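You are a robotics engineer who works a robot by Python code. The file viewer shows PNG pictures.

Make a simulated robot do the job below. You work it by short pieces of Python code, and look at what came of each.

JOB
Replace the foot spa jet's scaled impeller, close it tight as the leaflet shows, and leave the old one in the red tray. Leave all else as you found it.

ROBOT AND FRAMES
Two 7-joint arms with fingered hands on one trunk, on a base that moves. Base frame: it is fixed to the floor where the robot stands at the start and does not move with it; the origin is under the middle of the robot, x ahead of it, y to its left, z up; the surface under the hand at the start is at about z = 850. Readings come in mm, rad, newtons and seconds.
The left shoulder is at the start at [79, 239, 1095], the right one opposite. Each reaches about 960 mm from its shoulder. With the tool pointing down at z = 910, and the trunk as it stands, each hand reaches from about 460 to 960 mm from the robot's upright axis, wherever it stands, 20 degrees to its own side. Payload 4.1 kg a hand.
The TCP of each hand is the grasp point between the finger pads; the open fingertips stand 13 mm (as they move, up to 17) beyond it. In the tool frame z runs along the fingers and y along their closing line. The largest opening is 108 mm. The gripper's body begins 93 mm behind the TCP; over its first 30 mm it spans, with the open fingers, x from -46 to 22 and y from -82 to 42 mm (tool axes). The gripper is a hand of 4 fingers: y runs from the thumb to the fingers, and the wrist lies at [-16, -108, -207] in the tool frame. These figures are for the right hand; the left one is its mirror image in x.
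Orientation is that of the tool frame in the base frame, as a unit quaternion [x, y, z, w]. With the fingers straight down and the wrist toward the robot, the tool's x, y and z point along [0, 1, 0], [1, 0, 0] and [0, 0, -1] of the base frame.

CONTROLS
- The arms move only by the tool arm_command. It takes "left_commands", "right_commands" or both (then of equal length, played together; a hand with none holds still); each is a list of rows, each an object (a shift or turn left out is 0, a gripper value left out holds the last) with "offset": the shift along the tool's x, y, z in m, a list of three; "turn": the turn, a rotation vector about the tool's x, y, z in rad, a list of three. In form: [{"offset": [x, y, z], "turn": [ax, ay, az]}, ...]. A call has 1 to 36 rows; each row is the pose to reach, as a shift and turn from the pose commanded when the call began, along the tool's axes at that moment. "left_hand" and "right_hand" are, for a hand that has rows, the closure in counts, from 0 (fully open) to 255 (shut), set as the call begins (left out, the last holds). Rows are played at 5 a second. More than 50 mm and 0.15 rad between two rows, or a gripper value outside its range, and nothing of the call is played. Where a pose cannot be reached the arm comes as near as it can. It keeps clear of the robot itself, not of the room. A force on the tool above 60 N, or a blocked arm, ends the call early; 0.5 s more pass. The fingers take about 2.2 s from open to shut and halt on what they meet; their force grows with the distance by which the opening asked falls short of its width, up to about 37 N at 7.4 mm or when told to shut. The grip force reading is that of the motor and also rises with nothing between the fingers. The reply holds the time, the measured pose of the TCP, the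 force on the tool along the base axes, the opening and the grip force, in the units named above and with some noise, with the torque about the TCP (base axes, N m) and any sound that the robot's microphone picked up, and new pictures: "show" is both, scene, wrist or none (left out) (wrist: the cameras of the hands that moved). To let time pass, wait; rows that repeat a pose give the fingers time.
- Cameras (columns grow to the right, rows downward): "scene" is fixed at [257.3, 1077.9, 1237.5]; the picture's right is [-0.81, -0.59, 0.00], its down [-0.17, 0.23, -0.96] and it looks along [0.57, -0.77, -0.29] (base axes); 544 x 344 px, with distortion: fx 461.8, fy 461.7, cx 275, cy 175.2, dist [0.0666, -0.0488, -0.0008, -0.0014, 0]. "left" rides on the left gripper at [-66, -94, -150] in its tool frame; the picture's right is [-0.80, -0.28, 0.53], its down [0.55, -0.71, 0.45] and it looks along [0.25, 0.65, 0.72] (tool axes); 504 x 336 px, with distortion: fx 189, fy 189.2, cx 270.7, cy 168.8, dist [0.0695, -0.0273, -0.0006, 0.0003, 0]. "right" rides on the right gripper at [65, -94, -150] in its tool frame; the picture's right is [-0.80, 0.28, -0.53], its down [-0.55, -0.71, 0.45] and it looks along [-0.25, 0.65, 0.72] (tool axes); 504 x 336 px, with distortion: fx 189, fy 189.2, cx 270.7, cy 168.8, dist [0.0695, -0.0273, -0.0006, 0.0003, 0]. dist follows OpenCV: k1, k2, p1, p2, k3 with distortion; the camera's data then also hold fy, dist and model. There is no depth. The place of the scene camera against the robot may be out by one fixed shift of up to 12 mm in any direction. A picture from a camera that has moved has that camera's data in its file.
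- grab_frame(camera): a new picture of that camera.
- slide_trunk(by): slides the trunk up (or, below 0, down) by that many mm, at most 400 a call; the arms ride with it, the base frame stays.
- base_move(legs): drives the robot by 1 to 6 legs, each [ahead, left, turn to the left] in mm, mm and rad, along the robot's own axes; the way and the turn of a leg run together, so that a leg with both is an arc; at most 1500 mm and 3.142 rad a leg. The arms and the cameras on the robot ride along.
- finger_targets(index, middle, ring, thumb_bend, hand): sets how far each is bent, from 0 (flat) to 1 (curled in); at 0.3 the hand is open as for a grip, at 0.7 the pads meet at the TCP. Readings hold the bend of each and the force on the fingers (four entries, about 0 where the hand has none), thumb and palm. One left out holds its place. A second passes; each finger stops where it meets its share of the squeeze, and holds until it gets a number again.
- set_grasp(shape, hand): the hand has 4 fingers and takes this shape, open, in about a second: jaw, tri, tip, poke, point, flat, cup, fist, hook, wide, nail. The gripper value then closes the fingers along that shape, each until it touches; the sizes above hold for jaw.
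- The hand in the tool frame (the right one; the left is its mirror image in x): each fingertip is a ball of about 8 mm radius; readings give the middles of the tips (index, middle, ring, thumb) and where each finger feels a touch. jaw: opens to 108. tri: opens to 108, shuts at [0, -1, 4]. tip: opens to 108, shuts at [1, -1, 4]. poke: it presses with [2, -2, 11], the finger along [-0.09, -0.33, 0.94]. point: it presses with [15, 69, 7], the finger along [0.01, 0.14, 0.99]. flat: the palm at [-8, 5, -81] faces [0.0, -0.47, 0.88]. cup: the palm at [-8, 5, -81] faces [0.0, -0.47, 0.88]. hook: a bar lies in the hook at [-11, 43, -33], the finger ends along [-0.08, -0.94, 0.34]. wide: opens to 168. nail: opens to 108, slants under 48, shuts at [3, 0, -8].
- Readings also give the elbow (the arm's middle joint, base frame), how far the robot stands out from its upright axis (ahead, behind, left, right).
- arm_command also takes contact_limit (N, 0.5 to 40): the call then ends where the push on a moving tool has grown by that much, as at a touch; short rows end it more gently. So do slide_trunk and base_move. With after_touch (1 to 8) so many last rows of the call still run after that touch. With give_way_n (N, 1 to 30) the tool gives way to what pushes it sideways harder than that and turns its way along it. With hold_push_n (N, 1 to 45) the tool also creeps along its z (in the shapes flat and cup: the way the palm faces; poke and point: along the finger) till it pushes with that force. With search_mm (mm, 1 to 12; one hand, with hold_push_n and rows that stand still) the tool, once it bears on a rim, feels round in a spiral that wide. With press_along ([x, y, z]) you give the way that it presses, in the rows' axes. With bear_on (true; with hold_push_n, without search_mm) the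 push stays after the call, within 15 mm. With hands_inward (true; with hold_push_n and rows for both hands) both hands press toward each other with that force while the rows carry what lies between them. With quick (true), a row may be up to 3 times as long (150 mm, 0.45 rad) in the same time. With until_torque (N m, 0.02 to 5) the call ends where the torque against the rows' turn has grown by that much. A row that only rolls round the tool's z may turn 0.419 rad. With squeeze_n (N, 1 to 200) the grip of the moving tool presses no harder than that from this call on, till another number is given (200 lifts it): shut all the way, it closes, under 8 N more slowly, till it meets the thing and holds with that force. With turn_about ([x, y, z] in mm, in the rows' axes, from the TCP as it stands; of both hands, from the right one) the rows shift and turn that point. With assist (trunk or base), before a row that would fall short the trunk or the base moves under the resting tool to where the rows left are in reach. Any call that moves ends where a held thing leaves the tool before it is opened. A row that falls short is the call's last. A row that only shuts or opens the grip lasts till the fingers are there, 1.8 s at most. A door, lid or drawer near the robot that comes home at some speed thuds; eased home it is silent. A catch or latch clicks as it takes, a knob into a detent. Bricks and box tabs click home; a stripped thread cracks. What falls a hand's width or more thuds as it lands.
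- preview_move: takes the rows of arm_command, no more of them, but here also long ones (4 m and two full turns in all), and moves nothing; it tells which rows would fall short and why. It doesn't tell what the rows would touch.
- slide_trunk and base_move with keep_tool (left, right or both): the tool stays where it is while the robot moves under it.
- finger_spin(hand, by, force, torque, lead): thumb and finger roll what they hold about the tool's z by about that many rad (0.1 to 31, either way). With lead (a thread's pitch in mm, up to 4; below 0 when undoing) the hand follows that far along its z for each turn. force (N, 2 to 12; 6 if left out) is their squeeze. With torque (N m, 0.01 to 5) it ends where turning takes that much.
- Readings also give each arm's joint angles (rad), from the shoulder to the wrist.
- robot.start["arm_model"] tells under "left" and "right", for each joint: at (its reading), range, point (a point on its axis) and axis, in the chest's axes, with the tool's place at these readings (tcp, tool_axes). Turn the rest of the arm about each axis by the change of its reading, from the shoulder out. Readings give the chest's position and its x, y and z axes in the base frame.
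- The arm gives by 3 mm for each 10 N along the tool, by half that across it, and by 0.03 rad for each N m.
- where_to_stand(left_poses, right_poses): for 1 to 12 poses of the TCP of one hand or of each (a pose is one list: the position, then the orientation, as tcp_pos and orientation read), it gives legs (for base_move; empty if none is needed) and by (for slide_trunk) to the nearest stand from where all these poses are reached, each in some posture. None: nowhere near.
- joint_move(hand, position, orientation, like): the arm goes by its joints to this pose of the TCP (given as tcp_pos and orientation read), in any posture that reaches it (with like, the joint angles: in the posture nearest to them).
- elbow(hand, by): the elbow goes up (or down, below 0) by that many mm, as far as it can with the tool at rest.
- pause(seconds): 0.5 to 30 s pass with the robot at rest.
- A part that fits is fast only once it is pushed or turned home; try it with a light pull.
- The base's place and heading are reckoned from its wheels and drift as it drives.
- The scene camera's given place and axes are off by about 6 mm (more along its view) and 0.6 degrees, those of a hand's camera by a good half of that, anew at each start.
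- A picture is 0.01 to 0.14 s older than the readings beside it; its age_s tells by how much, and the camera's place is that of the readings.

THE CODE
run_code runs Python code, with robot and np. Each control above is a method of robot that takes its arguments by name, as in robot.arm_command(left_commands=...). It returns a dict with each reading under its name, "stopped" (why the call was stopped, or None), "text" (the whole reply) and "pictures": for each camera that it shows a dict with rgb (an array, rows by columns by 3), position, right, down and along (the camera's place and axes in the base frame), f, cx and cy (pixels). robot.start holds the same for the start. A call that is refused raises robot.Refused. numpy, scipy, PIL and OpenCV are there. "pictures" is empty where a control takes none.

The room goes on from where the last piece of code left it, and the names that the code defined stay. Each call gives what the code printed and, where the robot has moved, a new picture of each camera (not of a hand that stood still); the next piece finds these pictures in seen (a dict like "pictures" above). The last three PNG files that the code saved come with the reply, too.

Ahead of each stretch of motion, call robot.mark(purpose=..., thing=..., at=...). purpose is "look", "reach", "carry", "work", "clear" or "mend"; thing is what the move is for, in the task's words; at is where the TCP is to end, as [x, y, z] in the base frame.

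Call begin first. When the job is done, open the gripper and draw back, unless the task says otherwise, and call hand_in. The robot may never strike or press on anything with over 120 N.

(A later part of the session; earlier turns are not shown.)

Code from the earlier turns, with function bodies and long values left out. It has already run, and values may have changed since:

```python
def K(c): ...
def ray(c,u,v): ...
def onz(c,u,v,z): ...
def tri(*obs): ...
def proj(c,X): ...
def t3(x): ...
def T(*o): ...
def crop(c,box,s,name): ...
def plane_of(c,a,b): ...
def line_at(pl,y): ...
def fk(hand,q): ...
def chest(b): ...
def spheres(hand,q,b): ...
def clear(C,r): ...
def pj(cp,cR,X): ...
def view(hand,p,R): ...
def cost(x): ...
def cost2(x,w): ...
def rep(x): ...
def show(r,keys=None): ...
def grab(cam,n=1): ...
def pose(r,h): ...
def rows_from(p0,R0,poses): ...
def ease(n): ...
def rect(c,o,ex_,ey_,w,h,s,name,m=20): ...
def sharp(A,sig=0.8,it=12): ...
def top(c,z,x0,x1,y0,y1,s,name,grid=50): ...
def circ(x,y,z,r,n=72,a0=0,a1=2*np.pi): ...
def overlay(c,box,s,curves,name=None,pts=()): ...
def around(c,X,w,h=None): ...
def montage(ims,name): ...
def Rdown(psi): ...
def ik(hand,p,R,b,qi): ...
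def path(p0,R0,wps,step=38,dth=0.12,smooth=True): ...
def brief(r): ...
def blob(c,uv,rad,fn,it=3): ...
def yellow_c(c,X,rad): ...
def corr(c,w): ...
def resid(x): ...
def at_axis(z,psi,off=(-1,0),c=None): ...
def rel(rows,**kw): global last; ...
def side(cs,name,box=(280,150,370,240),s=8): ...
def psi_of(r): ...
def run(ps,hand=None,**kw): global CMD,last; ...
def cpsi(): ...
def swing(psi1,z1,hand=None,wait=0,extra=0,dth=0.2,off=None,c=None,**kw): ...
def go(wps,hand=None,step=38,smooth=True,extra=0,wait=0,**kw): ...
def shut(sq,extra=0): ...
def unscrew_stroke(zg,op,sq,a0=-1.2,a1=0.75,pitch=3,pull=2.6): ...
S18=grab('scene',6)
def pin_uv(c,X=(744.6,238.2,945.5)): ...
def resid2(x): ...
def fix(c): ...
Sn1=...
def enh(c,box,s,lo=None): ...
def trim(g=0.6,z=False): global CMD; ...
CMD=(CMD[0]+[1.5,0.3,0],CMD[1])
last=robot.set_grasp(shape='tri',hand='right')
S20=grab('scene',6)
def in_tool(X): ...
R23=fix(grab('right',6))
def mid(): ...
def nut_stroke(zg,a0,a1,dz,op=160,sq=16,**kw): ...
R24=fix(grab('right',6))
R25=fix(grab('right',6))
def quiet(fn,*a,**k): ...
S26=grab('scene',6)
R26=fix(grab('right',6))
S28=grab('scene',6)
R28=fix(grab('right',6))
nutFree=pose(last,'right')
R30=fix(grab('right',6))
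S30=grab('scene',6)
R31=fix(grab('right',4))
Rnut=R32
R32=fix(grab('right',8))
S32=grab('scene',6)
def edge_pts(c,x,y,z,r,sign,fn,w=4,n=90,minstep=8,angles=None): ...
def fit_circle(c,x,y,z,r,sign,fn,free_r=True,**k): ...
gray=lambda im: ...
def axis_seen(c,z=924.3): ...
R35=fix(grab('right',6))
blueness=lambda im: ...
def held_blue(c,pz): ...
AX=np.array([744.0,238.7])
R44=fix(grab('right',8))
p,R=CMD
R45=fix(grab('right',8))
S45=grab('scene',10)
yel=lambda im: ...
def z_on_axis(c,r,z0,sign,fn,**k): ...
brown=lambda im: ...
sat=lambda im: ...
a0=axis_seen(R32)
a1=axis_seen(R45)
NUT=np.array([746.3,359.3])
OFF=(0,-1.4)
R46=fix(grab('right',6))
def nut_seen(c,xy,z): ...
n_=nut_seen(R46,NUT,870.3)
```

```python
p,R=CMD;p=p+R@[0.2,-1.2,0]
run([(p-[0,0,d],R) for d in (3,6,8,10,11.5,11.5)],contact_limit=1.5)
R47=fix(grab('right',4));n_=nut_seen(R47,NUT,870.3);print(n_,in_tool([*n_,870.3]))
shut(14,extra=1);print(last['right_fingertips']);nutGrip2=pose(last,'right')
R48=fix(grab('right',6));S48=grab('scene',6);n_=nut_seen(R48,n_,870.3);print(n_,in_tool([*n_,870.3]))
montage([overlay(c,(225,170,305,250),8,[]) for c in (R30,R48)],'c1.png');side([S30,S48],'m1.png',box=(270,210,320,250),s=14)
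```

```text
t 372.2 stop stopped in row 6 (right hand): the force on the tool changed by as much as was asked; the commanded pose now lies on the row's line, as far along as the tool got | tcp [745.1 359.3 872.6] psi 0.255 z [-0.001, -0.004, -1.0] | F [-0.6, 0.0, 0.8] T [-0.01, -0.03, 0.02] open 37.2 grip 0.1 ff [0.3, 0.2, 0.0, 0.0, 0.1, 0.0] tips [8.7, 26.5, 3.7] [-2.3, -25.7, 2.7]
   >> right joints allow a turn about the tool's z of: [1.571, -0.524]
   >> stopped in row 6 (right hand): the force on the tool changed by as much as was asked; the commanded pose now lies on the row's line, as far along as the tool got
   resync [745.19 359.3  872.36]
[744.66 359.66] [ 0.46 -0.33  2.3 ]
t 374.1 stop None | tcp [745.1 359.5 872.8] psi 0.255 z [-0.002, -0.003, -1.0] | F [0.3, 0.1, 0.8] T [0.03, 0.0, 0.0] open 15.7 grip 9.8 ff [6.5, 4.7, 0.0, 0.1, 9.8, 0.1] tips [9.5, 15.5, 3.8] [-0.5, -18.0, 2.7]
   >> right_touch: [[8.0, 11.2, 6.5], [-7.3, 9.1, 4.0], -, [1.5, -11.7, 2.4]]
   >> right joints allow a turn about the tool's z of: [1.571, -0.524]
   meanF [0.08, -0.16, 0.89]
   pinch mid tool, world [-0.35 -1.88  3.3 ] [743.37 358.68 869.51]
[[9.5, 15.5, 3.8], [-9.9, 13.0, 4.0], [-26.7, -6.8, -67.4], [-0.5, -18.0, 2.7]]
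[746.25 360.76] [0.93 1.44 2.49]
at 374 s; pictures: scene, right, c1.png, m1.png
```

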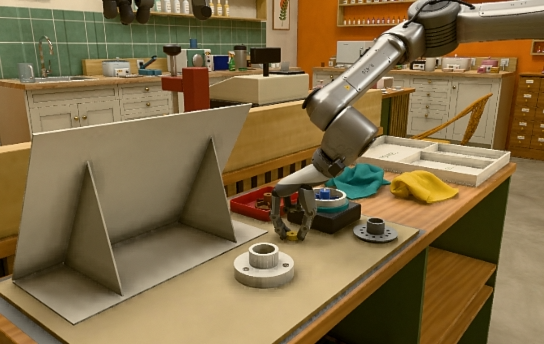

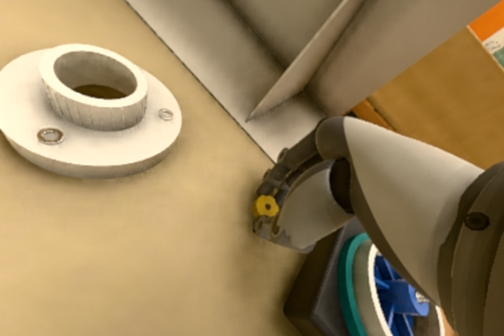

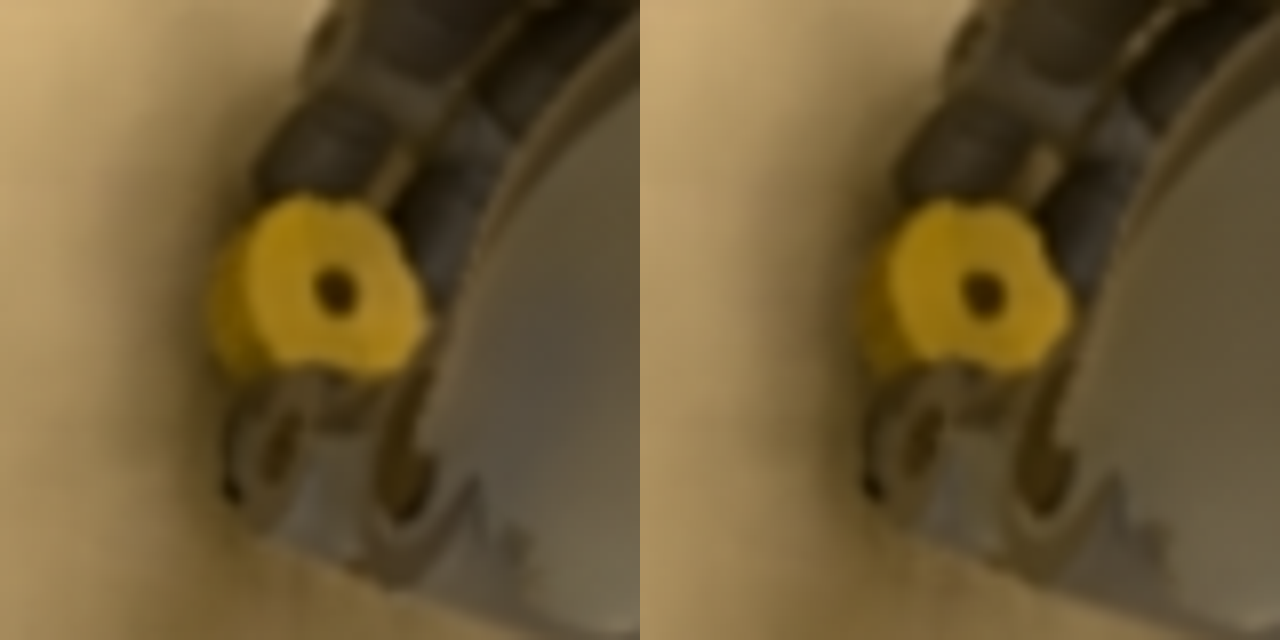

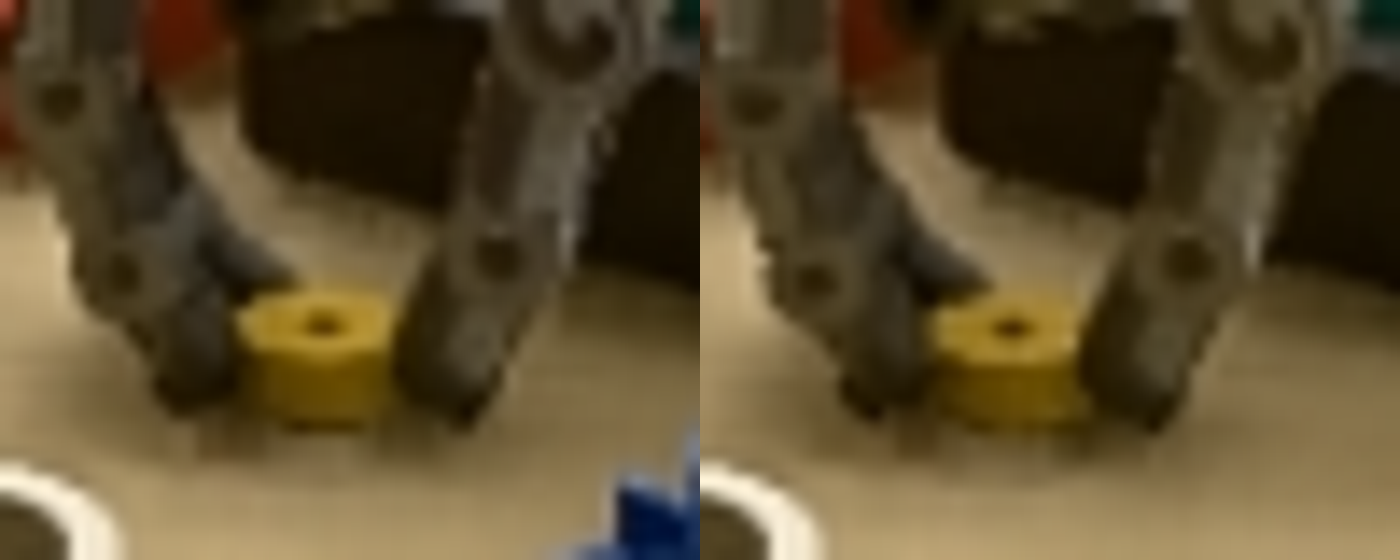

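```python
robot.mark(purpose='carry',thing="impeller's nut",at=[745,239,951])
p,R=CMD;OFFn=(0.8,0.3)
go([(p+[0,0,30],R),((746,340,945),Rdown(0.35)),((745,290,970),Rdown(0.55)),at_axis(972,0.75,OFFn),at_axis(961,0.75,OFFn)],step=22,extra=1)
R49=fix(grab('right',8));S49=grab('scene',10)
def nut_tool(c,pz,dz=-1.0):
    p,R=pz;n=nut_seen(c,(p+R@[1,0.5,0])[:2],p[2]+dz);a=axis_seen(c)
    print('nut',n,'axis',a,'nut-axis',n-a,'tool',R.T@(np.array([*n,p[2]])-p));return n,a
nut_tool(R28,nutFree);nut_tool(R49,pose(last,'right'));print('err',pose(last,'right')[0]-CMD[0])
montage([overlay(c,(215,165,305,265),8,[]) for c in (R28,R49)],'c1.png');side([S28,S49],'m1.png',box=(305,160,345,205),s=18)
```

```text
t 377.2 stop None | tcp [745.5 237.7 960.8] psi 0.744 z [0.003, 0.001, -1.0] | F [0.5, -0.1, 0.6] T [0.01, 0.0, 0.02] open 16.3 grip 10.1 ff [6.0, 4.1, 0.0, 0.0, 9.7, 0.0] tips [9.5, 15.5, 3.8] [-0.7, -18.4, 2.7]
   >> right_touch: [[7.7, 9.6, 3.8], [-7.6, 9.7, 3.4], -, [1.4, -12.0, 2.1]]
   >> right joints allow a turn about the tool's z of: [5.934, 0.0]
nut [745.2  240.89] axis [745.16 239.03] nut-axis [0.04 1.86] tool [ 1.03  1.37 -0.  ]
nut [744.38 237.64] axis [743.79 237.53] nut-axis [0.59 0.1 ] tool [ 0.71 -0.87 -0.  ]
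err [ 1.17 -0.21 -0.2 ]
at 377 s; pictures: scene, right, c1.png, m1.png
```

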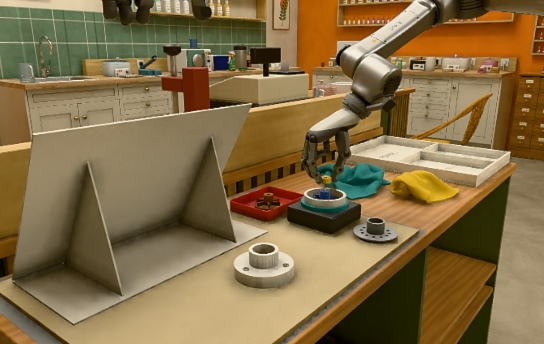

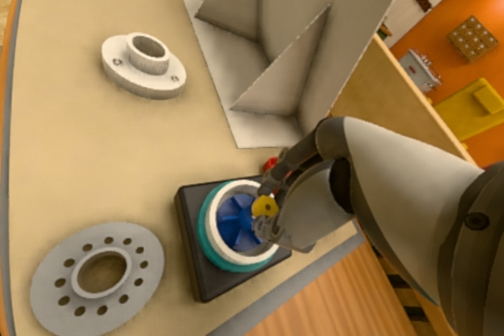

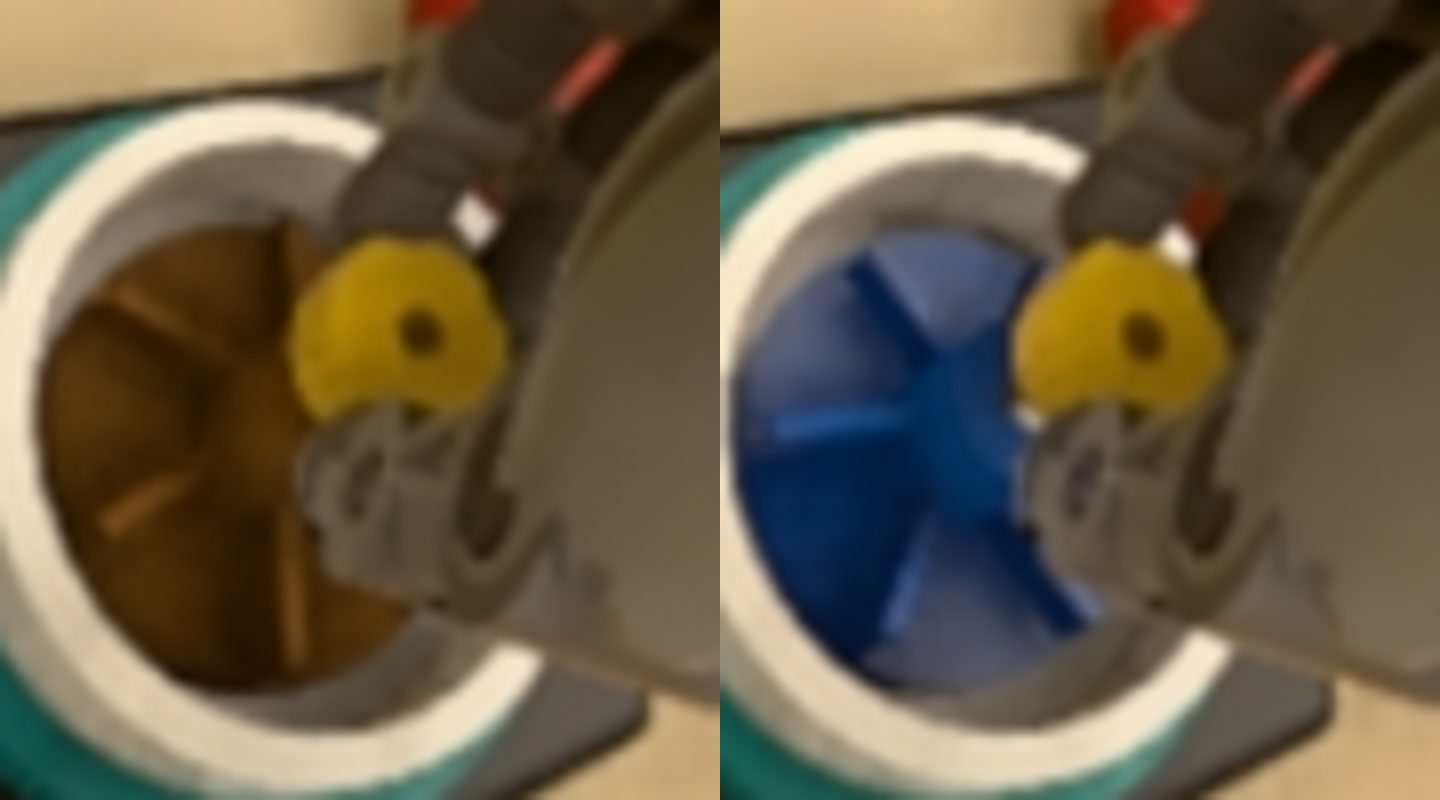

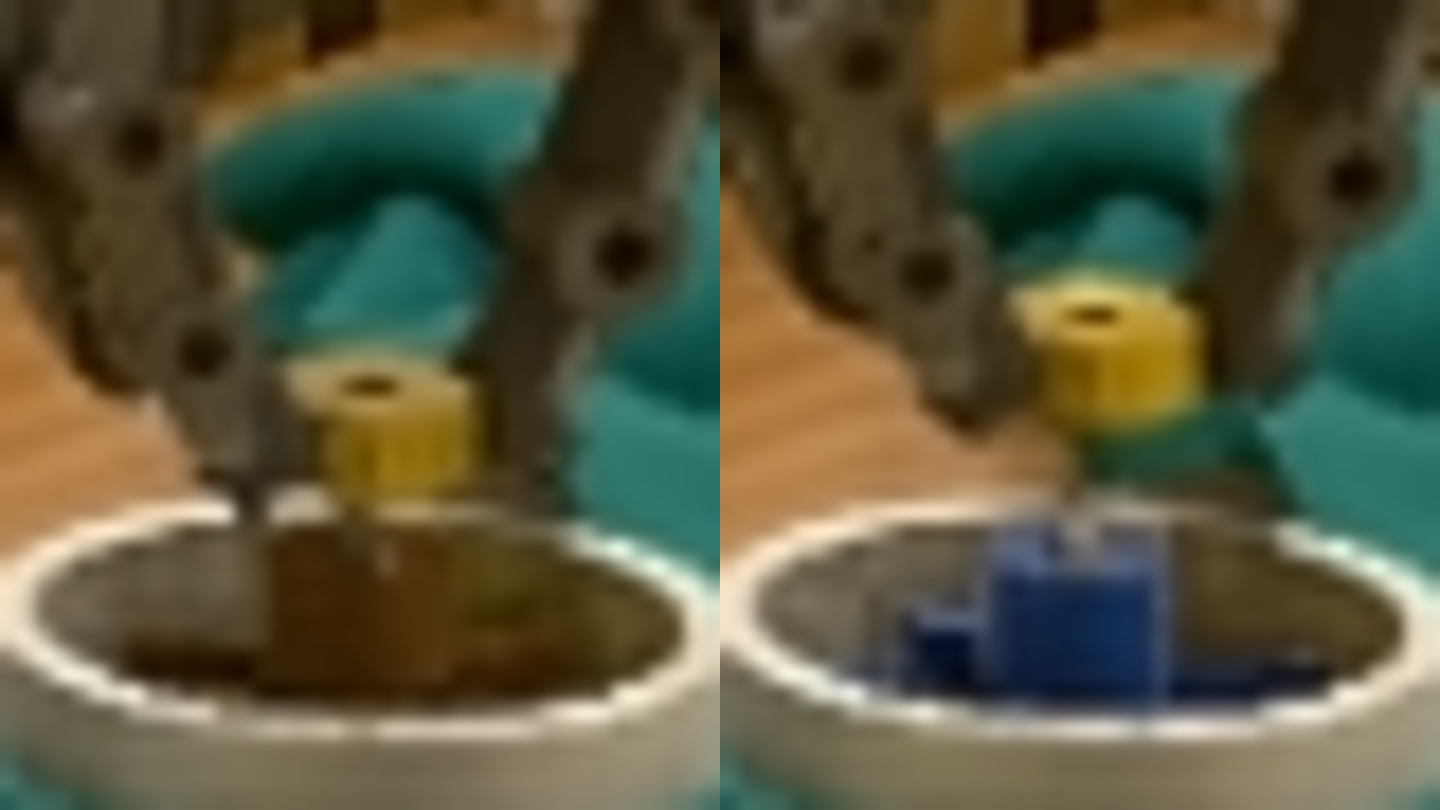

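```python
def nut_blob(c,X):
    return blob(c,proj(c,X)[0],6.0,lambda im:-im[...,0]-im[...,1],it=6)
for n,c,z in (('R23',R23,946.3),('R24',R24,947.2),('R25',R25,948.4),('R26',R26,950),('R28',R28,953.3),('R49',R49,961.8),('R49',R49,960.8)):
    a=axis_seen(c);uv=nut_blob(c,[*a,z]);print(n,uv,'nut-axis',onz(c,*uv,z)[:2]-a)
def scene_hole(c,uv): return blob(c,uv,3.0,lambda im:-im[...,0]-im[...,1]+2*im[...,2]*0,it=1)
for n,c in (('S18',S18),('S20',S20),('S26',S26),('S28',S28),('S49',S49)):
    im=c['rgb'].astype(float);m=(im[...,0]+im[...,1])/2-im[...,2];sub=m[165:195,315:337]
    print(n,'yellow rows',np.round((sub>75).sum(1)).tolist())
```

```text
R23 [270.79 208.54] nut-axis [-0.18 -0.38]
R24 [267.78 208.16] nut-axis [ 0.13 -0.38]
R25 [268.42 208.77] nut-axis [ 0.07 -0.42]
R26 [267.76 208.29] nut-axis [ 0.06 -0.54]
R28 [267.42 206.51] nut-axis [-0.81  1.17]
R49 [267.61 207.04] nut-axis [-0.87 -0.57]
R49 [267.61 207.04] nut-axis [-0.13 -0.46]
S18 yellow rows [0, 0, 0, 0, 1, 1, 1, 1, 1, 2, 2, 2, 1, 1, 1, 1, 1, 1, 9, 12, 13, 13, 12, 11, 11, 9, 0, 0, 0, 0]
S20 yellow rows [0, 0, 1, 1, 0, 0, 1, 1, 2, 3, 2, 1, 1, 0, 0, 0, 1, 4, 10, 12, 13, 14, 13, 11, 11, 8, 0, 0, 0, 0]
S26 yellow rows [0, 0, 0, 0, 0, 0, 0, 0, 0, 0, 0, 0, 0, 0, 0, 0, 0, 0, 6, 7, 7, 7, 8, 7, 4, 0, 0, 0, 0, 0]
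S28 yellow rows [0, 0, 0, 0, 0, 0, 0, 0, 0, 0, 0, 0, 0, 0, 0, 0, 0, 7, 7, 7, 7, 7, 4, 0, 0, 0, 0, 0, 0, 0]
S49 yellow rows [0, 0, 0, 0, 0, 0, 0, 0, 0, 0, 0, 6, 9, 9, 9, 8, 7, 6, 0, 0, 0, 0, 0, 0, 0, 0, 0, 0, 0, 0]
at 377 s; pictures: none, as the robot has not moved
```

```python
p,R=CMD;p=p+[0.7,0.2,0]
robot.mark(purpose='carry',thing="impeller's nut",at=[745,238,949])
run([(p-[0,0,d],R) for d in (1,3,5,6.5,8,9.5,11,12,13,14,15)],contact_limit=2.5)
R50=fix(grab('right',8));S50=grab('scene',10)
z=last['right_tcp_pos'][2]+1.3;a=axis_seen(R50);uv=nut_blob(R50,[*a,z]);print(uv,'nut-axis',onz(R50,*uv,z)[:2]-a)
side([S26,S50],'m1.png',box=(305,160,345,205),s=18);montage([overlay(c,(215,165,305,265),8,[]) for c in (R26,R50)],'c1.png')
```

```text
t 379.8 stop stopped in row 10 (right hand): the force on the tool changed by as much as was asked; the commanded pose now lies on the row's line, as far along as the tool got | tcp [745.8 238.1 948.4] psi 0.744 z [0.003, 0.001, -1.0] | F [-1.1, -0.1, -0.4] T [0.05, 0.01, -0.01] open 16.2 grip 13.4 ff [6.7, 4.5, 0.0, 0.0, 11.0, 0.0] tips [9.2, 15.1, 4.2] [-1.4, -17.7, 2.0]
   >> right_touch: [[7.8, 9.4, 3.9], [-7.3, 7.3, 4.2], -, [1.4, -11.3, 3.1]]
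   >> right joints allow a turn about the tool's z of: [5.934, 0.0]
   >> stopped in row 10 (right hand): the force on the tool changed by as much as was asked; the commanded pose now lies on the row's line, as far along as the tool got
   resync [745.96 238.11 948.52]
[267.41 207.07] nut-axis [ 0.1  -0.42]
at 380 s; pictures: scene, right, m1.png, c1.png
```

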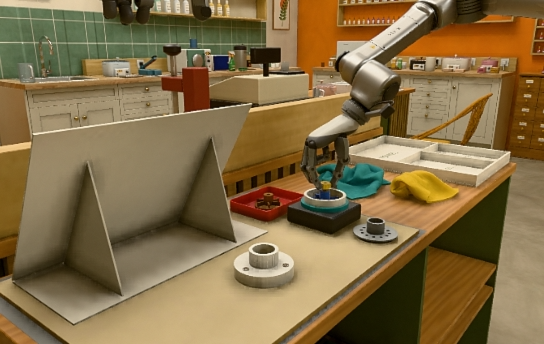

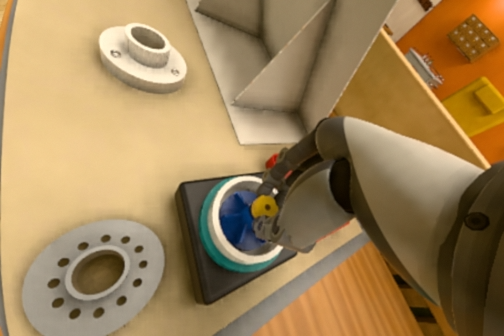

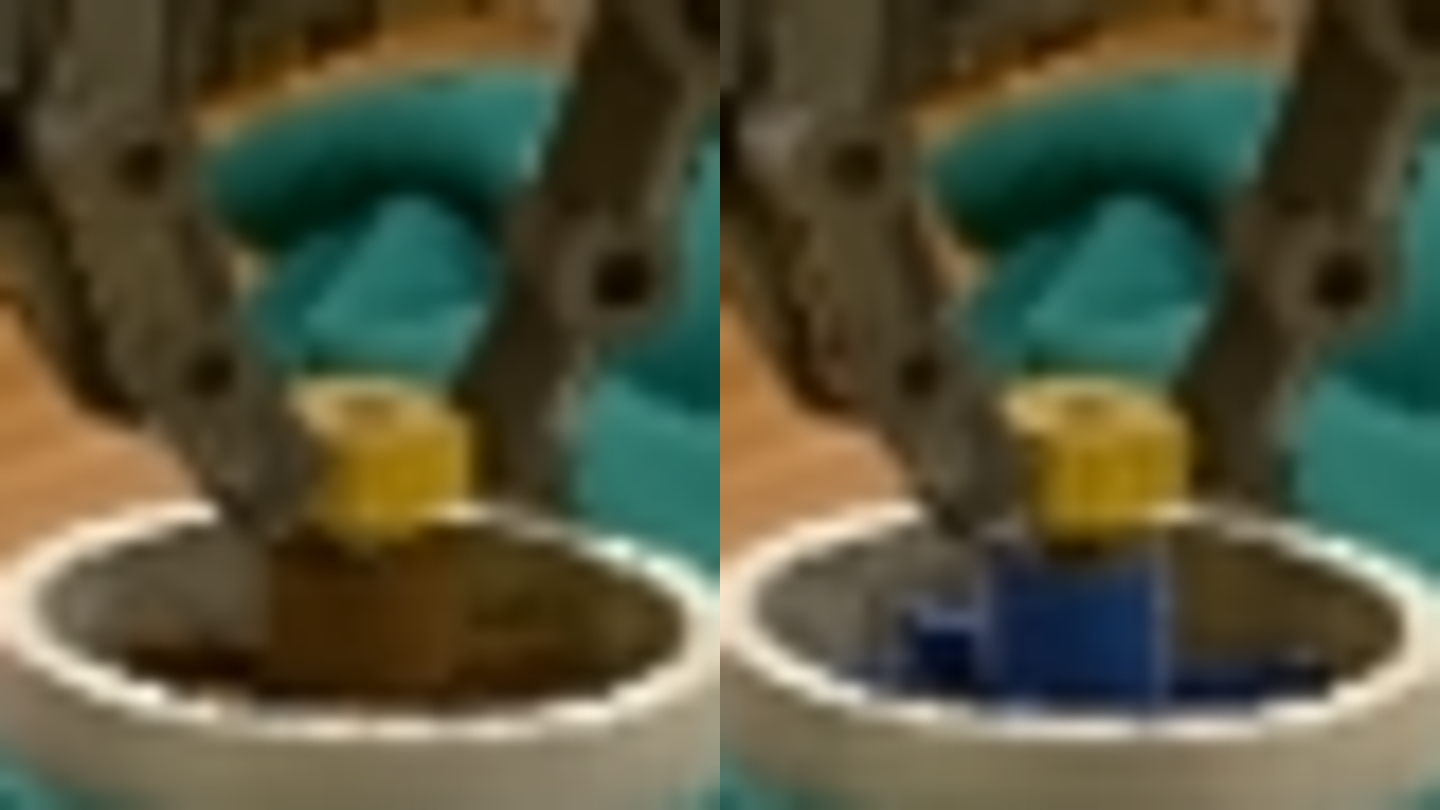

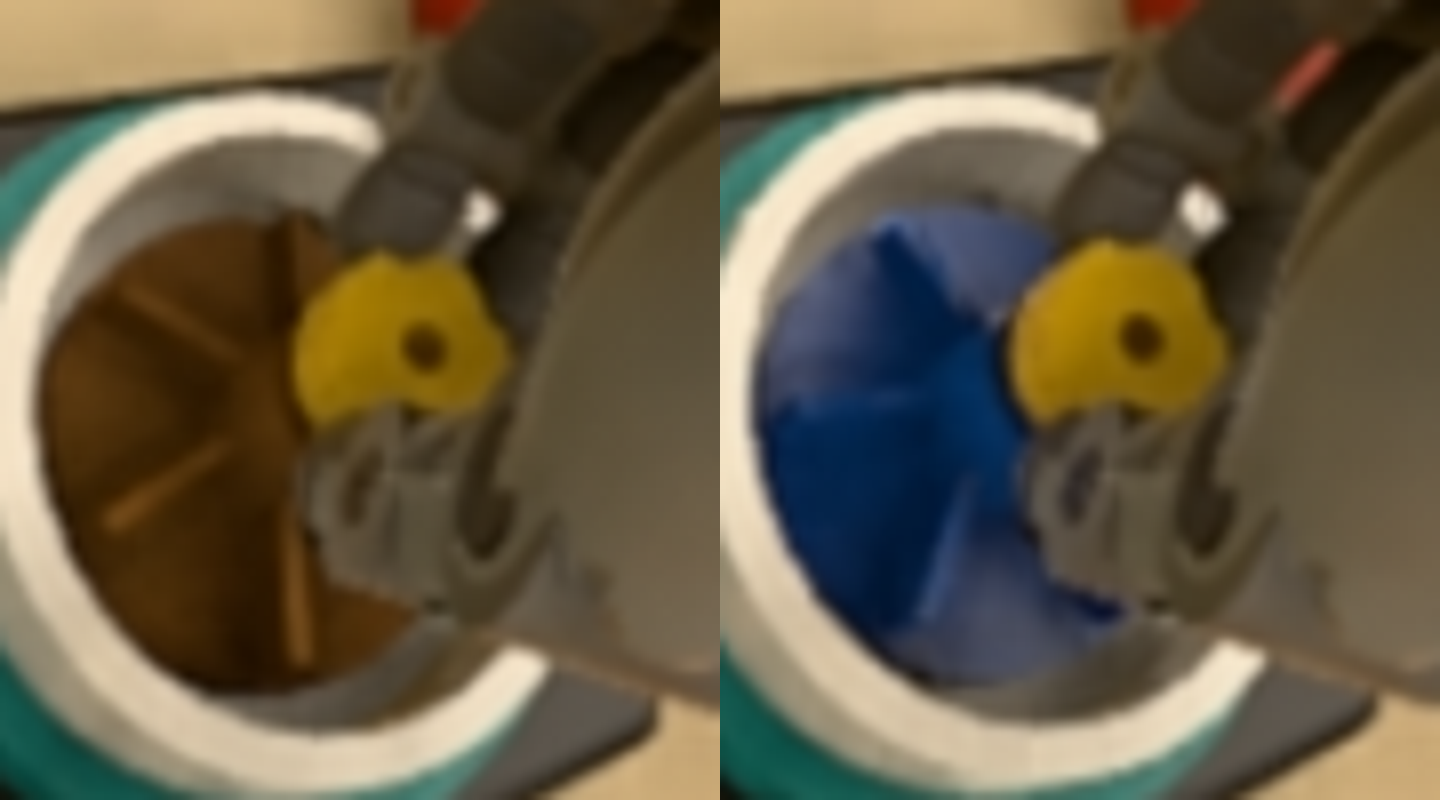

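```python
robot.mark(purpose='work',thing="impeller's nut",at=[744,238,944])
p,R=CMD;OFFn=(0.3,-0.8);cN=(p+R@[*OFFn,0])[:2];print(cN)
swing(-1.2,p[2],off=OFFn,c=(cN+AX)/2,hold_push_n=3,until_torque=0.15,wait=2)
S51=grab('scene',10);z0=last['right_tcp_pos'][2]
if not last['stopped']:
    p,R=CMD
    run([(p+[0,0,1.5],R),(p+[0,0,3.3],R),(p+[0,0,3.3],R),(p+[0,0,3.3],R)]);print('rise',last['right_tcp_pos'][2]-z0)
S52=grab('scene',10);side([S51,S52],'m1.png',box=(305,160,345,205),s=18)
```

```text
[745.17 237.79]
t 383.5 stop None | tcp [743.9 237.1 948.4] psi -1.194 z [-0.002, -0.002, -1.0] | F [-0.8, -0.7, 4.3] T [-0.01, 0.0, 0.01] open 16.2 grip 14.1 ff [8.4, 5.7, 0.0, 0.0, 12.8, 0.0] tips [9.0, 13.8, 4.2] [-0.8, -18.7, 3.0]
   >> right_touch: [[7.8, 10.3, 3.3], [-6.8, 8.3, 4.3], -, [1.1, -12.1, 2.7]]
   >> right joints allow a turn about the tool's z of: [4.014, -1.92]
   resync [744.02 237.2  947.11]
t 384.8 stop None | tcp [743.6 236.9 948.5] psi -1.192 z [-0.004, -0.001, -1.0] | F [-2.2, -1.5, -2.5] T [-0.02, 0.0, 0.0] open 15.9 grip 14.2 ff [7.9, 5.5, 0.0, 0.0, 12.2, 0.0] tips [9.2, 15.2, 4.9] [-0.8, -17.6, 3.3]
   >> right_touch: [[7.3, 10.5, 3.5], [-6.9, 7.0, 3.9], -, [0.4, -12.3, 4.1]]
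   >> right joints allow a turn about the tool's z of: [4.014, -1.92]
   meanF [-2.09, -1.59, -2.4]
rise 0.10000000000002274
at 385 s; pictures: scene, right, m1.png
```

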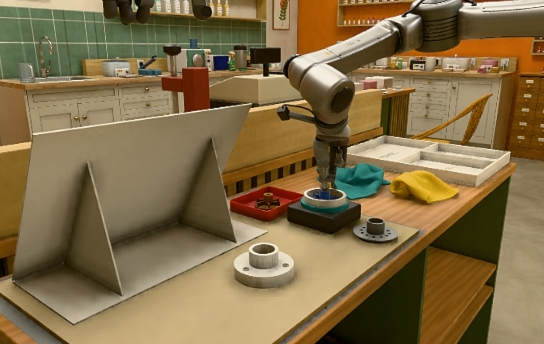

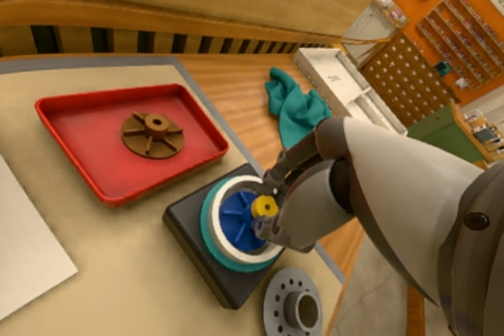

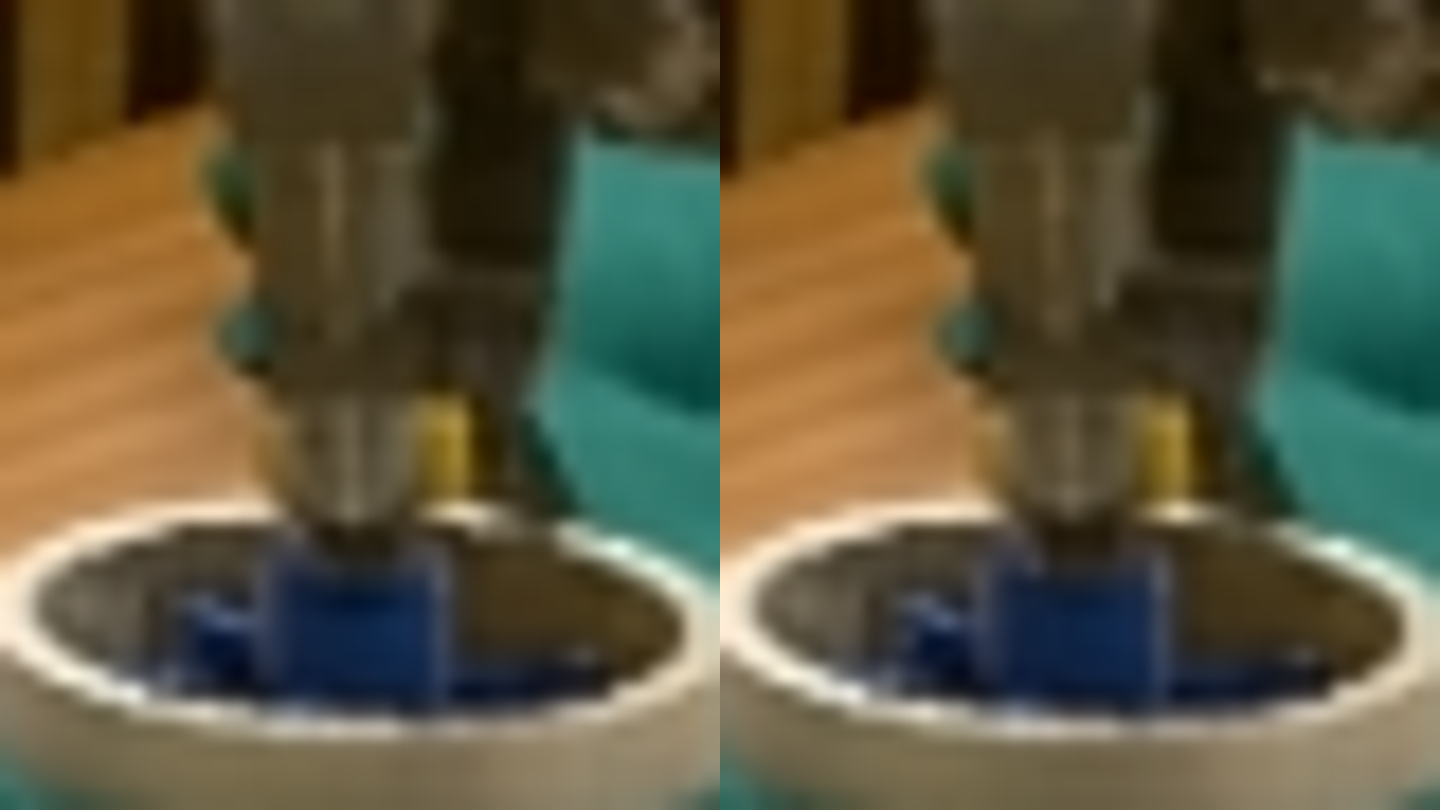

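```python
def swing(psi1,z1,hand=None,wait=0,extra=0,dth=0.14,off=None,c=None,**kw):
    off=OFF if off is None else off
    p0,R0=CMD;a0=cpsi();n=max(1,int(np.ceil(abs(psi1-a0)/dth)))
    ps=[(p0,R0)]*wait+[at_axis(p0[2]+(z1-p0[2])*s,a0+(psi1-a0)*s,off,c) for s in np.arange(1,n+1)/n]
    return run(ps+[ps[-1]]*extra,hand,**kw)
AX=np.array([744.0,238.4]);OFF=(0,-1.4)
def screw_stroke(zg,dz,op,sq,a0=0.75,a1=-1.2,**kw):
    run([CMD],op)
    swing(a0,zg,extra=1);e=trim(0.4,z=True);print('=== err',e)
    if last['stopped']:return
    run([at_axis(zg,a0,OFF)]*3,255,squeeze_n=sq)
    if last['right_grip_force']<0.65*sq: run([CMD])
    swing(a1,zg-dz,**kw)
nutin=1.95;zn=947.0
for k in range(4):
    quiet(screw_stroke,zn,0.8,160,14,until_torque=0.12);zn-=0.31;nutin+=0.75-psi_of(last);print('in',nutin)
    if last['stopped'] or last['right_ft_torque'][2]>0.1:break
S53=grab('scene',10);side([S52,S53],'m1.png',box=(305,160,345,205),s=18)
```

```text
=== err [ 0.88  0.75 -1.2 ]
t 394.7 stop None | tcp [745.3 237.5 945.9] psi -1.203 z [-0.005, 0.005, -1.0] | F [6.5, 1.7, -0.5] T [-0.04, -0.02, 0.0] open 14.9 grip 14.7 ff [8.8, 6.6, 0.1, 0.0, 11.8, 0.1] tips [11.3, 10.8, 3.9] [-0.2, -17.9, 3.3]
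in 3.902690152409213
=== err [ 0.38  0.55 -0.59]
t 405.6 stop None | tcp [745.  236.3 946.8] psi -1.207 z [-0.004, -0.001, -1.0] | F [4.3, -0.9, 1.4] T [-0.03, -0.05, 0.02] open 15.9 grip 14.1 ff [8.5, 6.7, 0.1, 0.0, 11.2, 0.1] tips [9.5, 13.8, 4.3] [-0.5, -18.9, 2.9]
in 5.859306640239685
=== err [ 0.68 -0.45 -0.78]
t 416.2 stop None | tcp [746.1 238.5 946.1] psi -1.205 z [-0.003, 0.004, -1.0] | F [6.1, 1.5, 0.4] T [-0.02, -0.02, 0.01] open 15.3 grip 14.3 ff [11.1, 6.9, 0.0, 0.0, 12.7, 0.0] tips [8.9, 13.4, 4.1] [0.3, -17.5, 2.9]
in 7.813956851960355
=== err [-0.12 -0.25  0.63]
t 427.4 stop None | tcp [744.7 236.6 945.7] psi -1.201 z [0.002, 0.0, -1.0] | F [1.5, 0.1, -0.2] T [-0.05, 0.01, 0.01] open 15.3 grip 13.7 ff [7.7, 5.4, 0.1, 0.0, 12.2, 0.0] tips [10.9, 13.0, 3.8] [-1.7, -18.8, 3.0]
in 9.76467189099758
at 427 s; pictures: scene, right, m1.png
```

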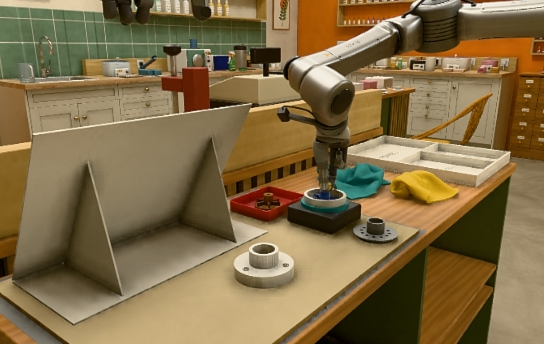

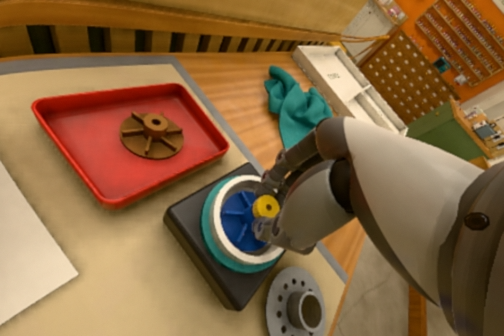

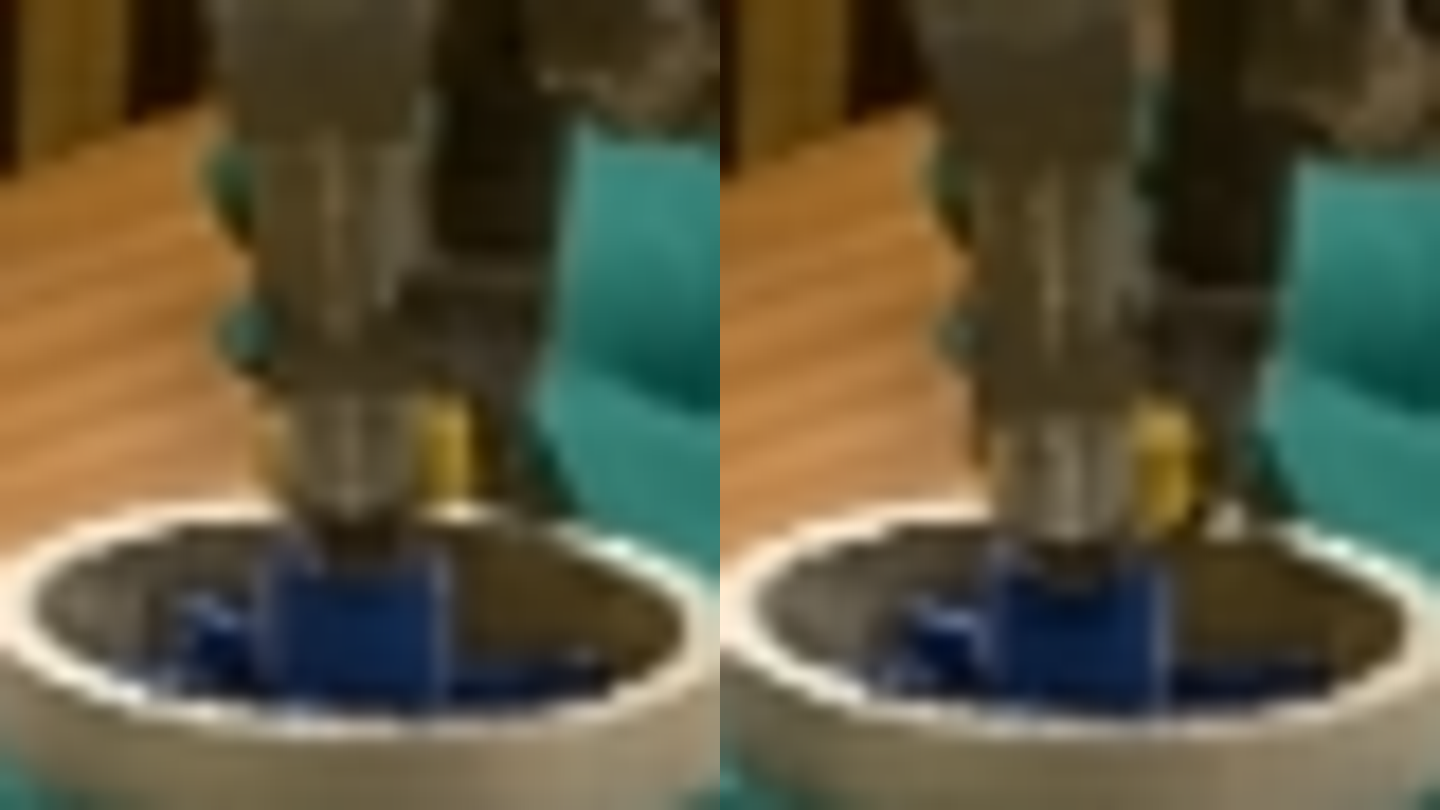

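```python
for k in range(6):
    quiet(screw_stroke,zn,0.8,160,14,until_torque=0.12,off=(-0.7,-1.4));zn-=0.31;nutin+=0.75-psi_of(last);print('in',nutin)
    if last['stopped'] or last['right_ft_torque'][2]>0.1:break
S54=grab('scene',10);side([S53,S54],'m1.png',box=(305,160,345,205),s=18)
```

```text
=== err [0.98 0.05 0.04]
t 437.8 stop None | tcp [745.4 237.8 946.5] psi -1.199 z [-0.005, 0.003, -1.0] | F [1.0, 0.1, 0.1] T [-0.02, 0.0, 0.02] open 15.9 grip 14.1 ff [8.5, 7.2, 0.1, 0.0, 12.1, 0.1] tips [9.8, 12.7, 4.3] [0.3, -17.3, 2.2]
in 11.713428664504171
=== err [-0.42 -0.85 -0.05]
t 447.8 stop None | tcp [744.5 237.6 944.9] psi -1.207 z [-0.005, 0.003, -1.0] | F [3.7, -1.0, 0.0] T [0.0, 0.0, 0.02] open 17.4 grip 13.9 ff [6.1, 7.6, 0.0, 0.0, 11.0, 0.0] tips [9.7, 13.3, 4.8] [-0.8, -17.8, 2.4]
in 13.670051208702903
=== err [ 0.78 -0.05  0.06]
t 458.1 stop None | tcp [746.  236.4 945.4] psi -1.199 z [-0.001, 0.006, -1.0] | F [2.7, 2.0, 1.1] T [-0.01, -0.01, 0.02] open 14.4 grip 10.3 ff [7.0, 6.0, 0.0, 0.0, 9.7, 0.0] tips [9.8, 13.9, 4.0] [-0.8, -18.7, 2.5]
in 15.618797263280282
=== err [-0.82  0.25 -0.63]
t 468.0 stop None | tcp [746.1 237.  945.1] psi -1.205 z [-0.0, 0.002, -1.0] | F [5.3, 3.1, 0.2] T [-0.02, -0.07, 0.04] open 14.2 grip 13.7 ff [7.3, 8.0, 0.0, 0.0, 13.9, 0.0] tips [8.6, 11.9, 3.9] [-1.1, -18.2, 2.9]
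in 17.573444454408218
=== err [-0.42  0.35  1.18]
t 479.2 stop None | tcp [744.8 237.7 943.3] psi -1.203 z [0.001, 0.004, -1.0] | F [1.4, 0.7, 2.4] T [-0.04, -0.03, 0.02] open 16.3 grip 14.0 ff [9.7, 8.3, 0.1, 0.0, 12.9, 0.0] tips [10.2, 11.9, 3.7] [0.0, -17.6, 3.7]
in 19.526120395173205
=== err [-0.42  0.45  0.39]
t 489.3 stop None | tcp [745.4 238.2 944. ] psi -1.203 z [0.001, 0.006, -1.0] | F [5.9, 3.2, 0.0] T [0.0, -0.02, 0.03] open 16.8 grip 13.8 ff [7.7, 5.2, 0.0, 0.0, 12.4, 0.0] tips [9.8, 12.3, 4.2] [-0.5, -18.0, 2.9]
in 21.478792669782173
at 489 s; pictures: scene, m1.png
```

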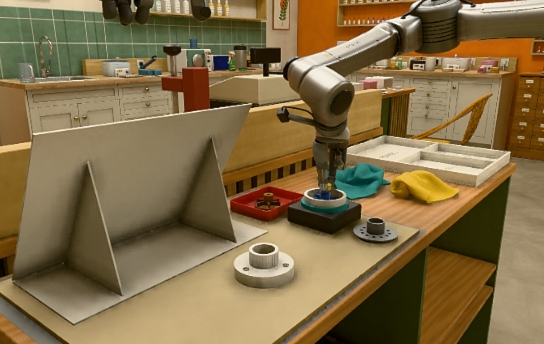

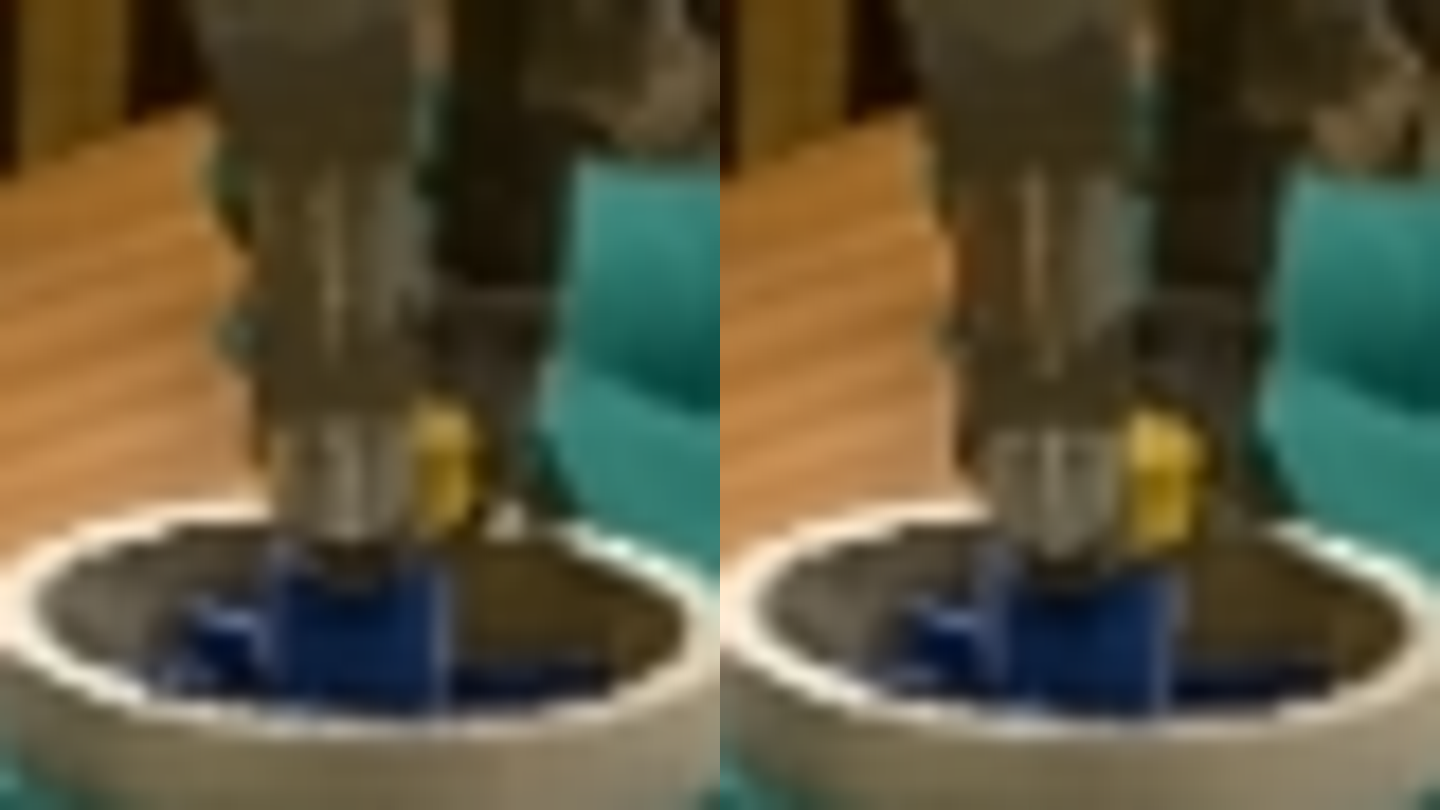

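```python
for k in range(4):
    quiet(screw_stroke,zn,0.8,160,24,until_torque=0.13,off=(-0.7,-1.4),dth=0.08);zn=max(943.2,zn-0.31);nutin+=0.75-psi_of(last);print('in',nutin)
    if last['stopped'] or last['right_ft_torque'][2]>0.1:break
S55=grab('scene',10);R55=fix(grab('right',6));side([Sn1,S55],'m1.png',box=(305,160,345,205),s=18)
```

```text
=== err [-0.42 -0.75 -1.4 ]
t 503.0 stop None | tcp [745.3 238.7 942.7] psi -1.199 z [-0.001, 0.004, -1.0] | F [0.5, 2.8, -0.2] T [-0.03, 0.01, 0.0] open 14.8 grip 23.6 ff [14.2, 15.4, 0.0, 0.0, 22.8, 0.1] tips [8.7, 15.1, 3.4] [-0.3, -16.7, 1.4]
in 23.427540541063514
=== err [-0.32  0.45  1.31]
   >> stopped in row 24 (right hand): the torque grew by the amount asked; the commanded pose is now the measured one
t 515.2 stop stopped in row 24 (right hand): the torque grew by the amount asked; the commanded pose is now the measured one | tcp [745.4 238.1 942.1] psi -1.067 z [-0.003, 0.003, -1.0] | F [1.0, 2.0, 1.3] T [-0.05, -0.05, 0.09] open 15.0 grip 23.9 ff [14.4, 9.7, 0.1, 0.0, 19.6, 0.1] tips [10.3, 12.0, 4.2] [-0.1, -17.1, 2.6]
in 25.24479287390476
at 515 s; pictures: scene, right, m1.png
```

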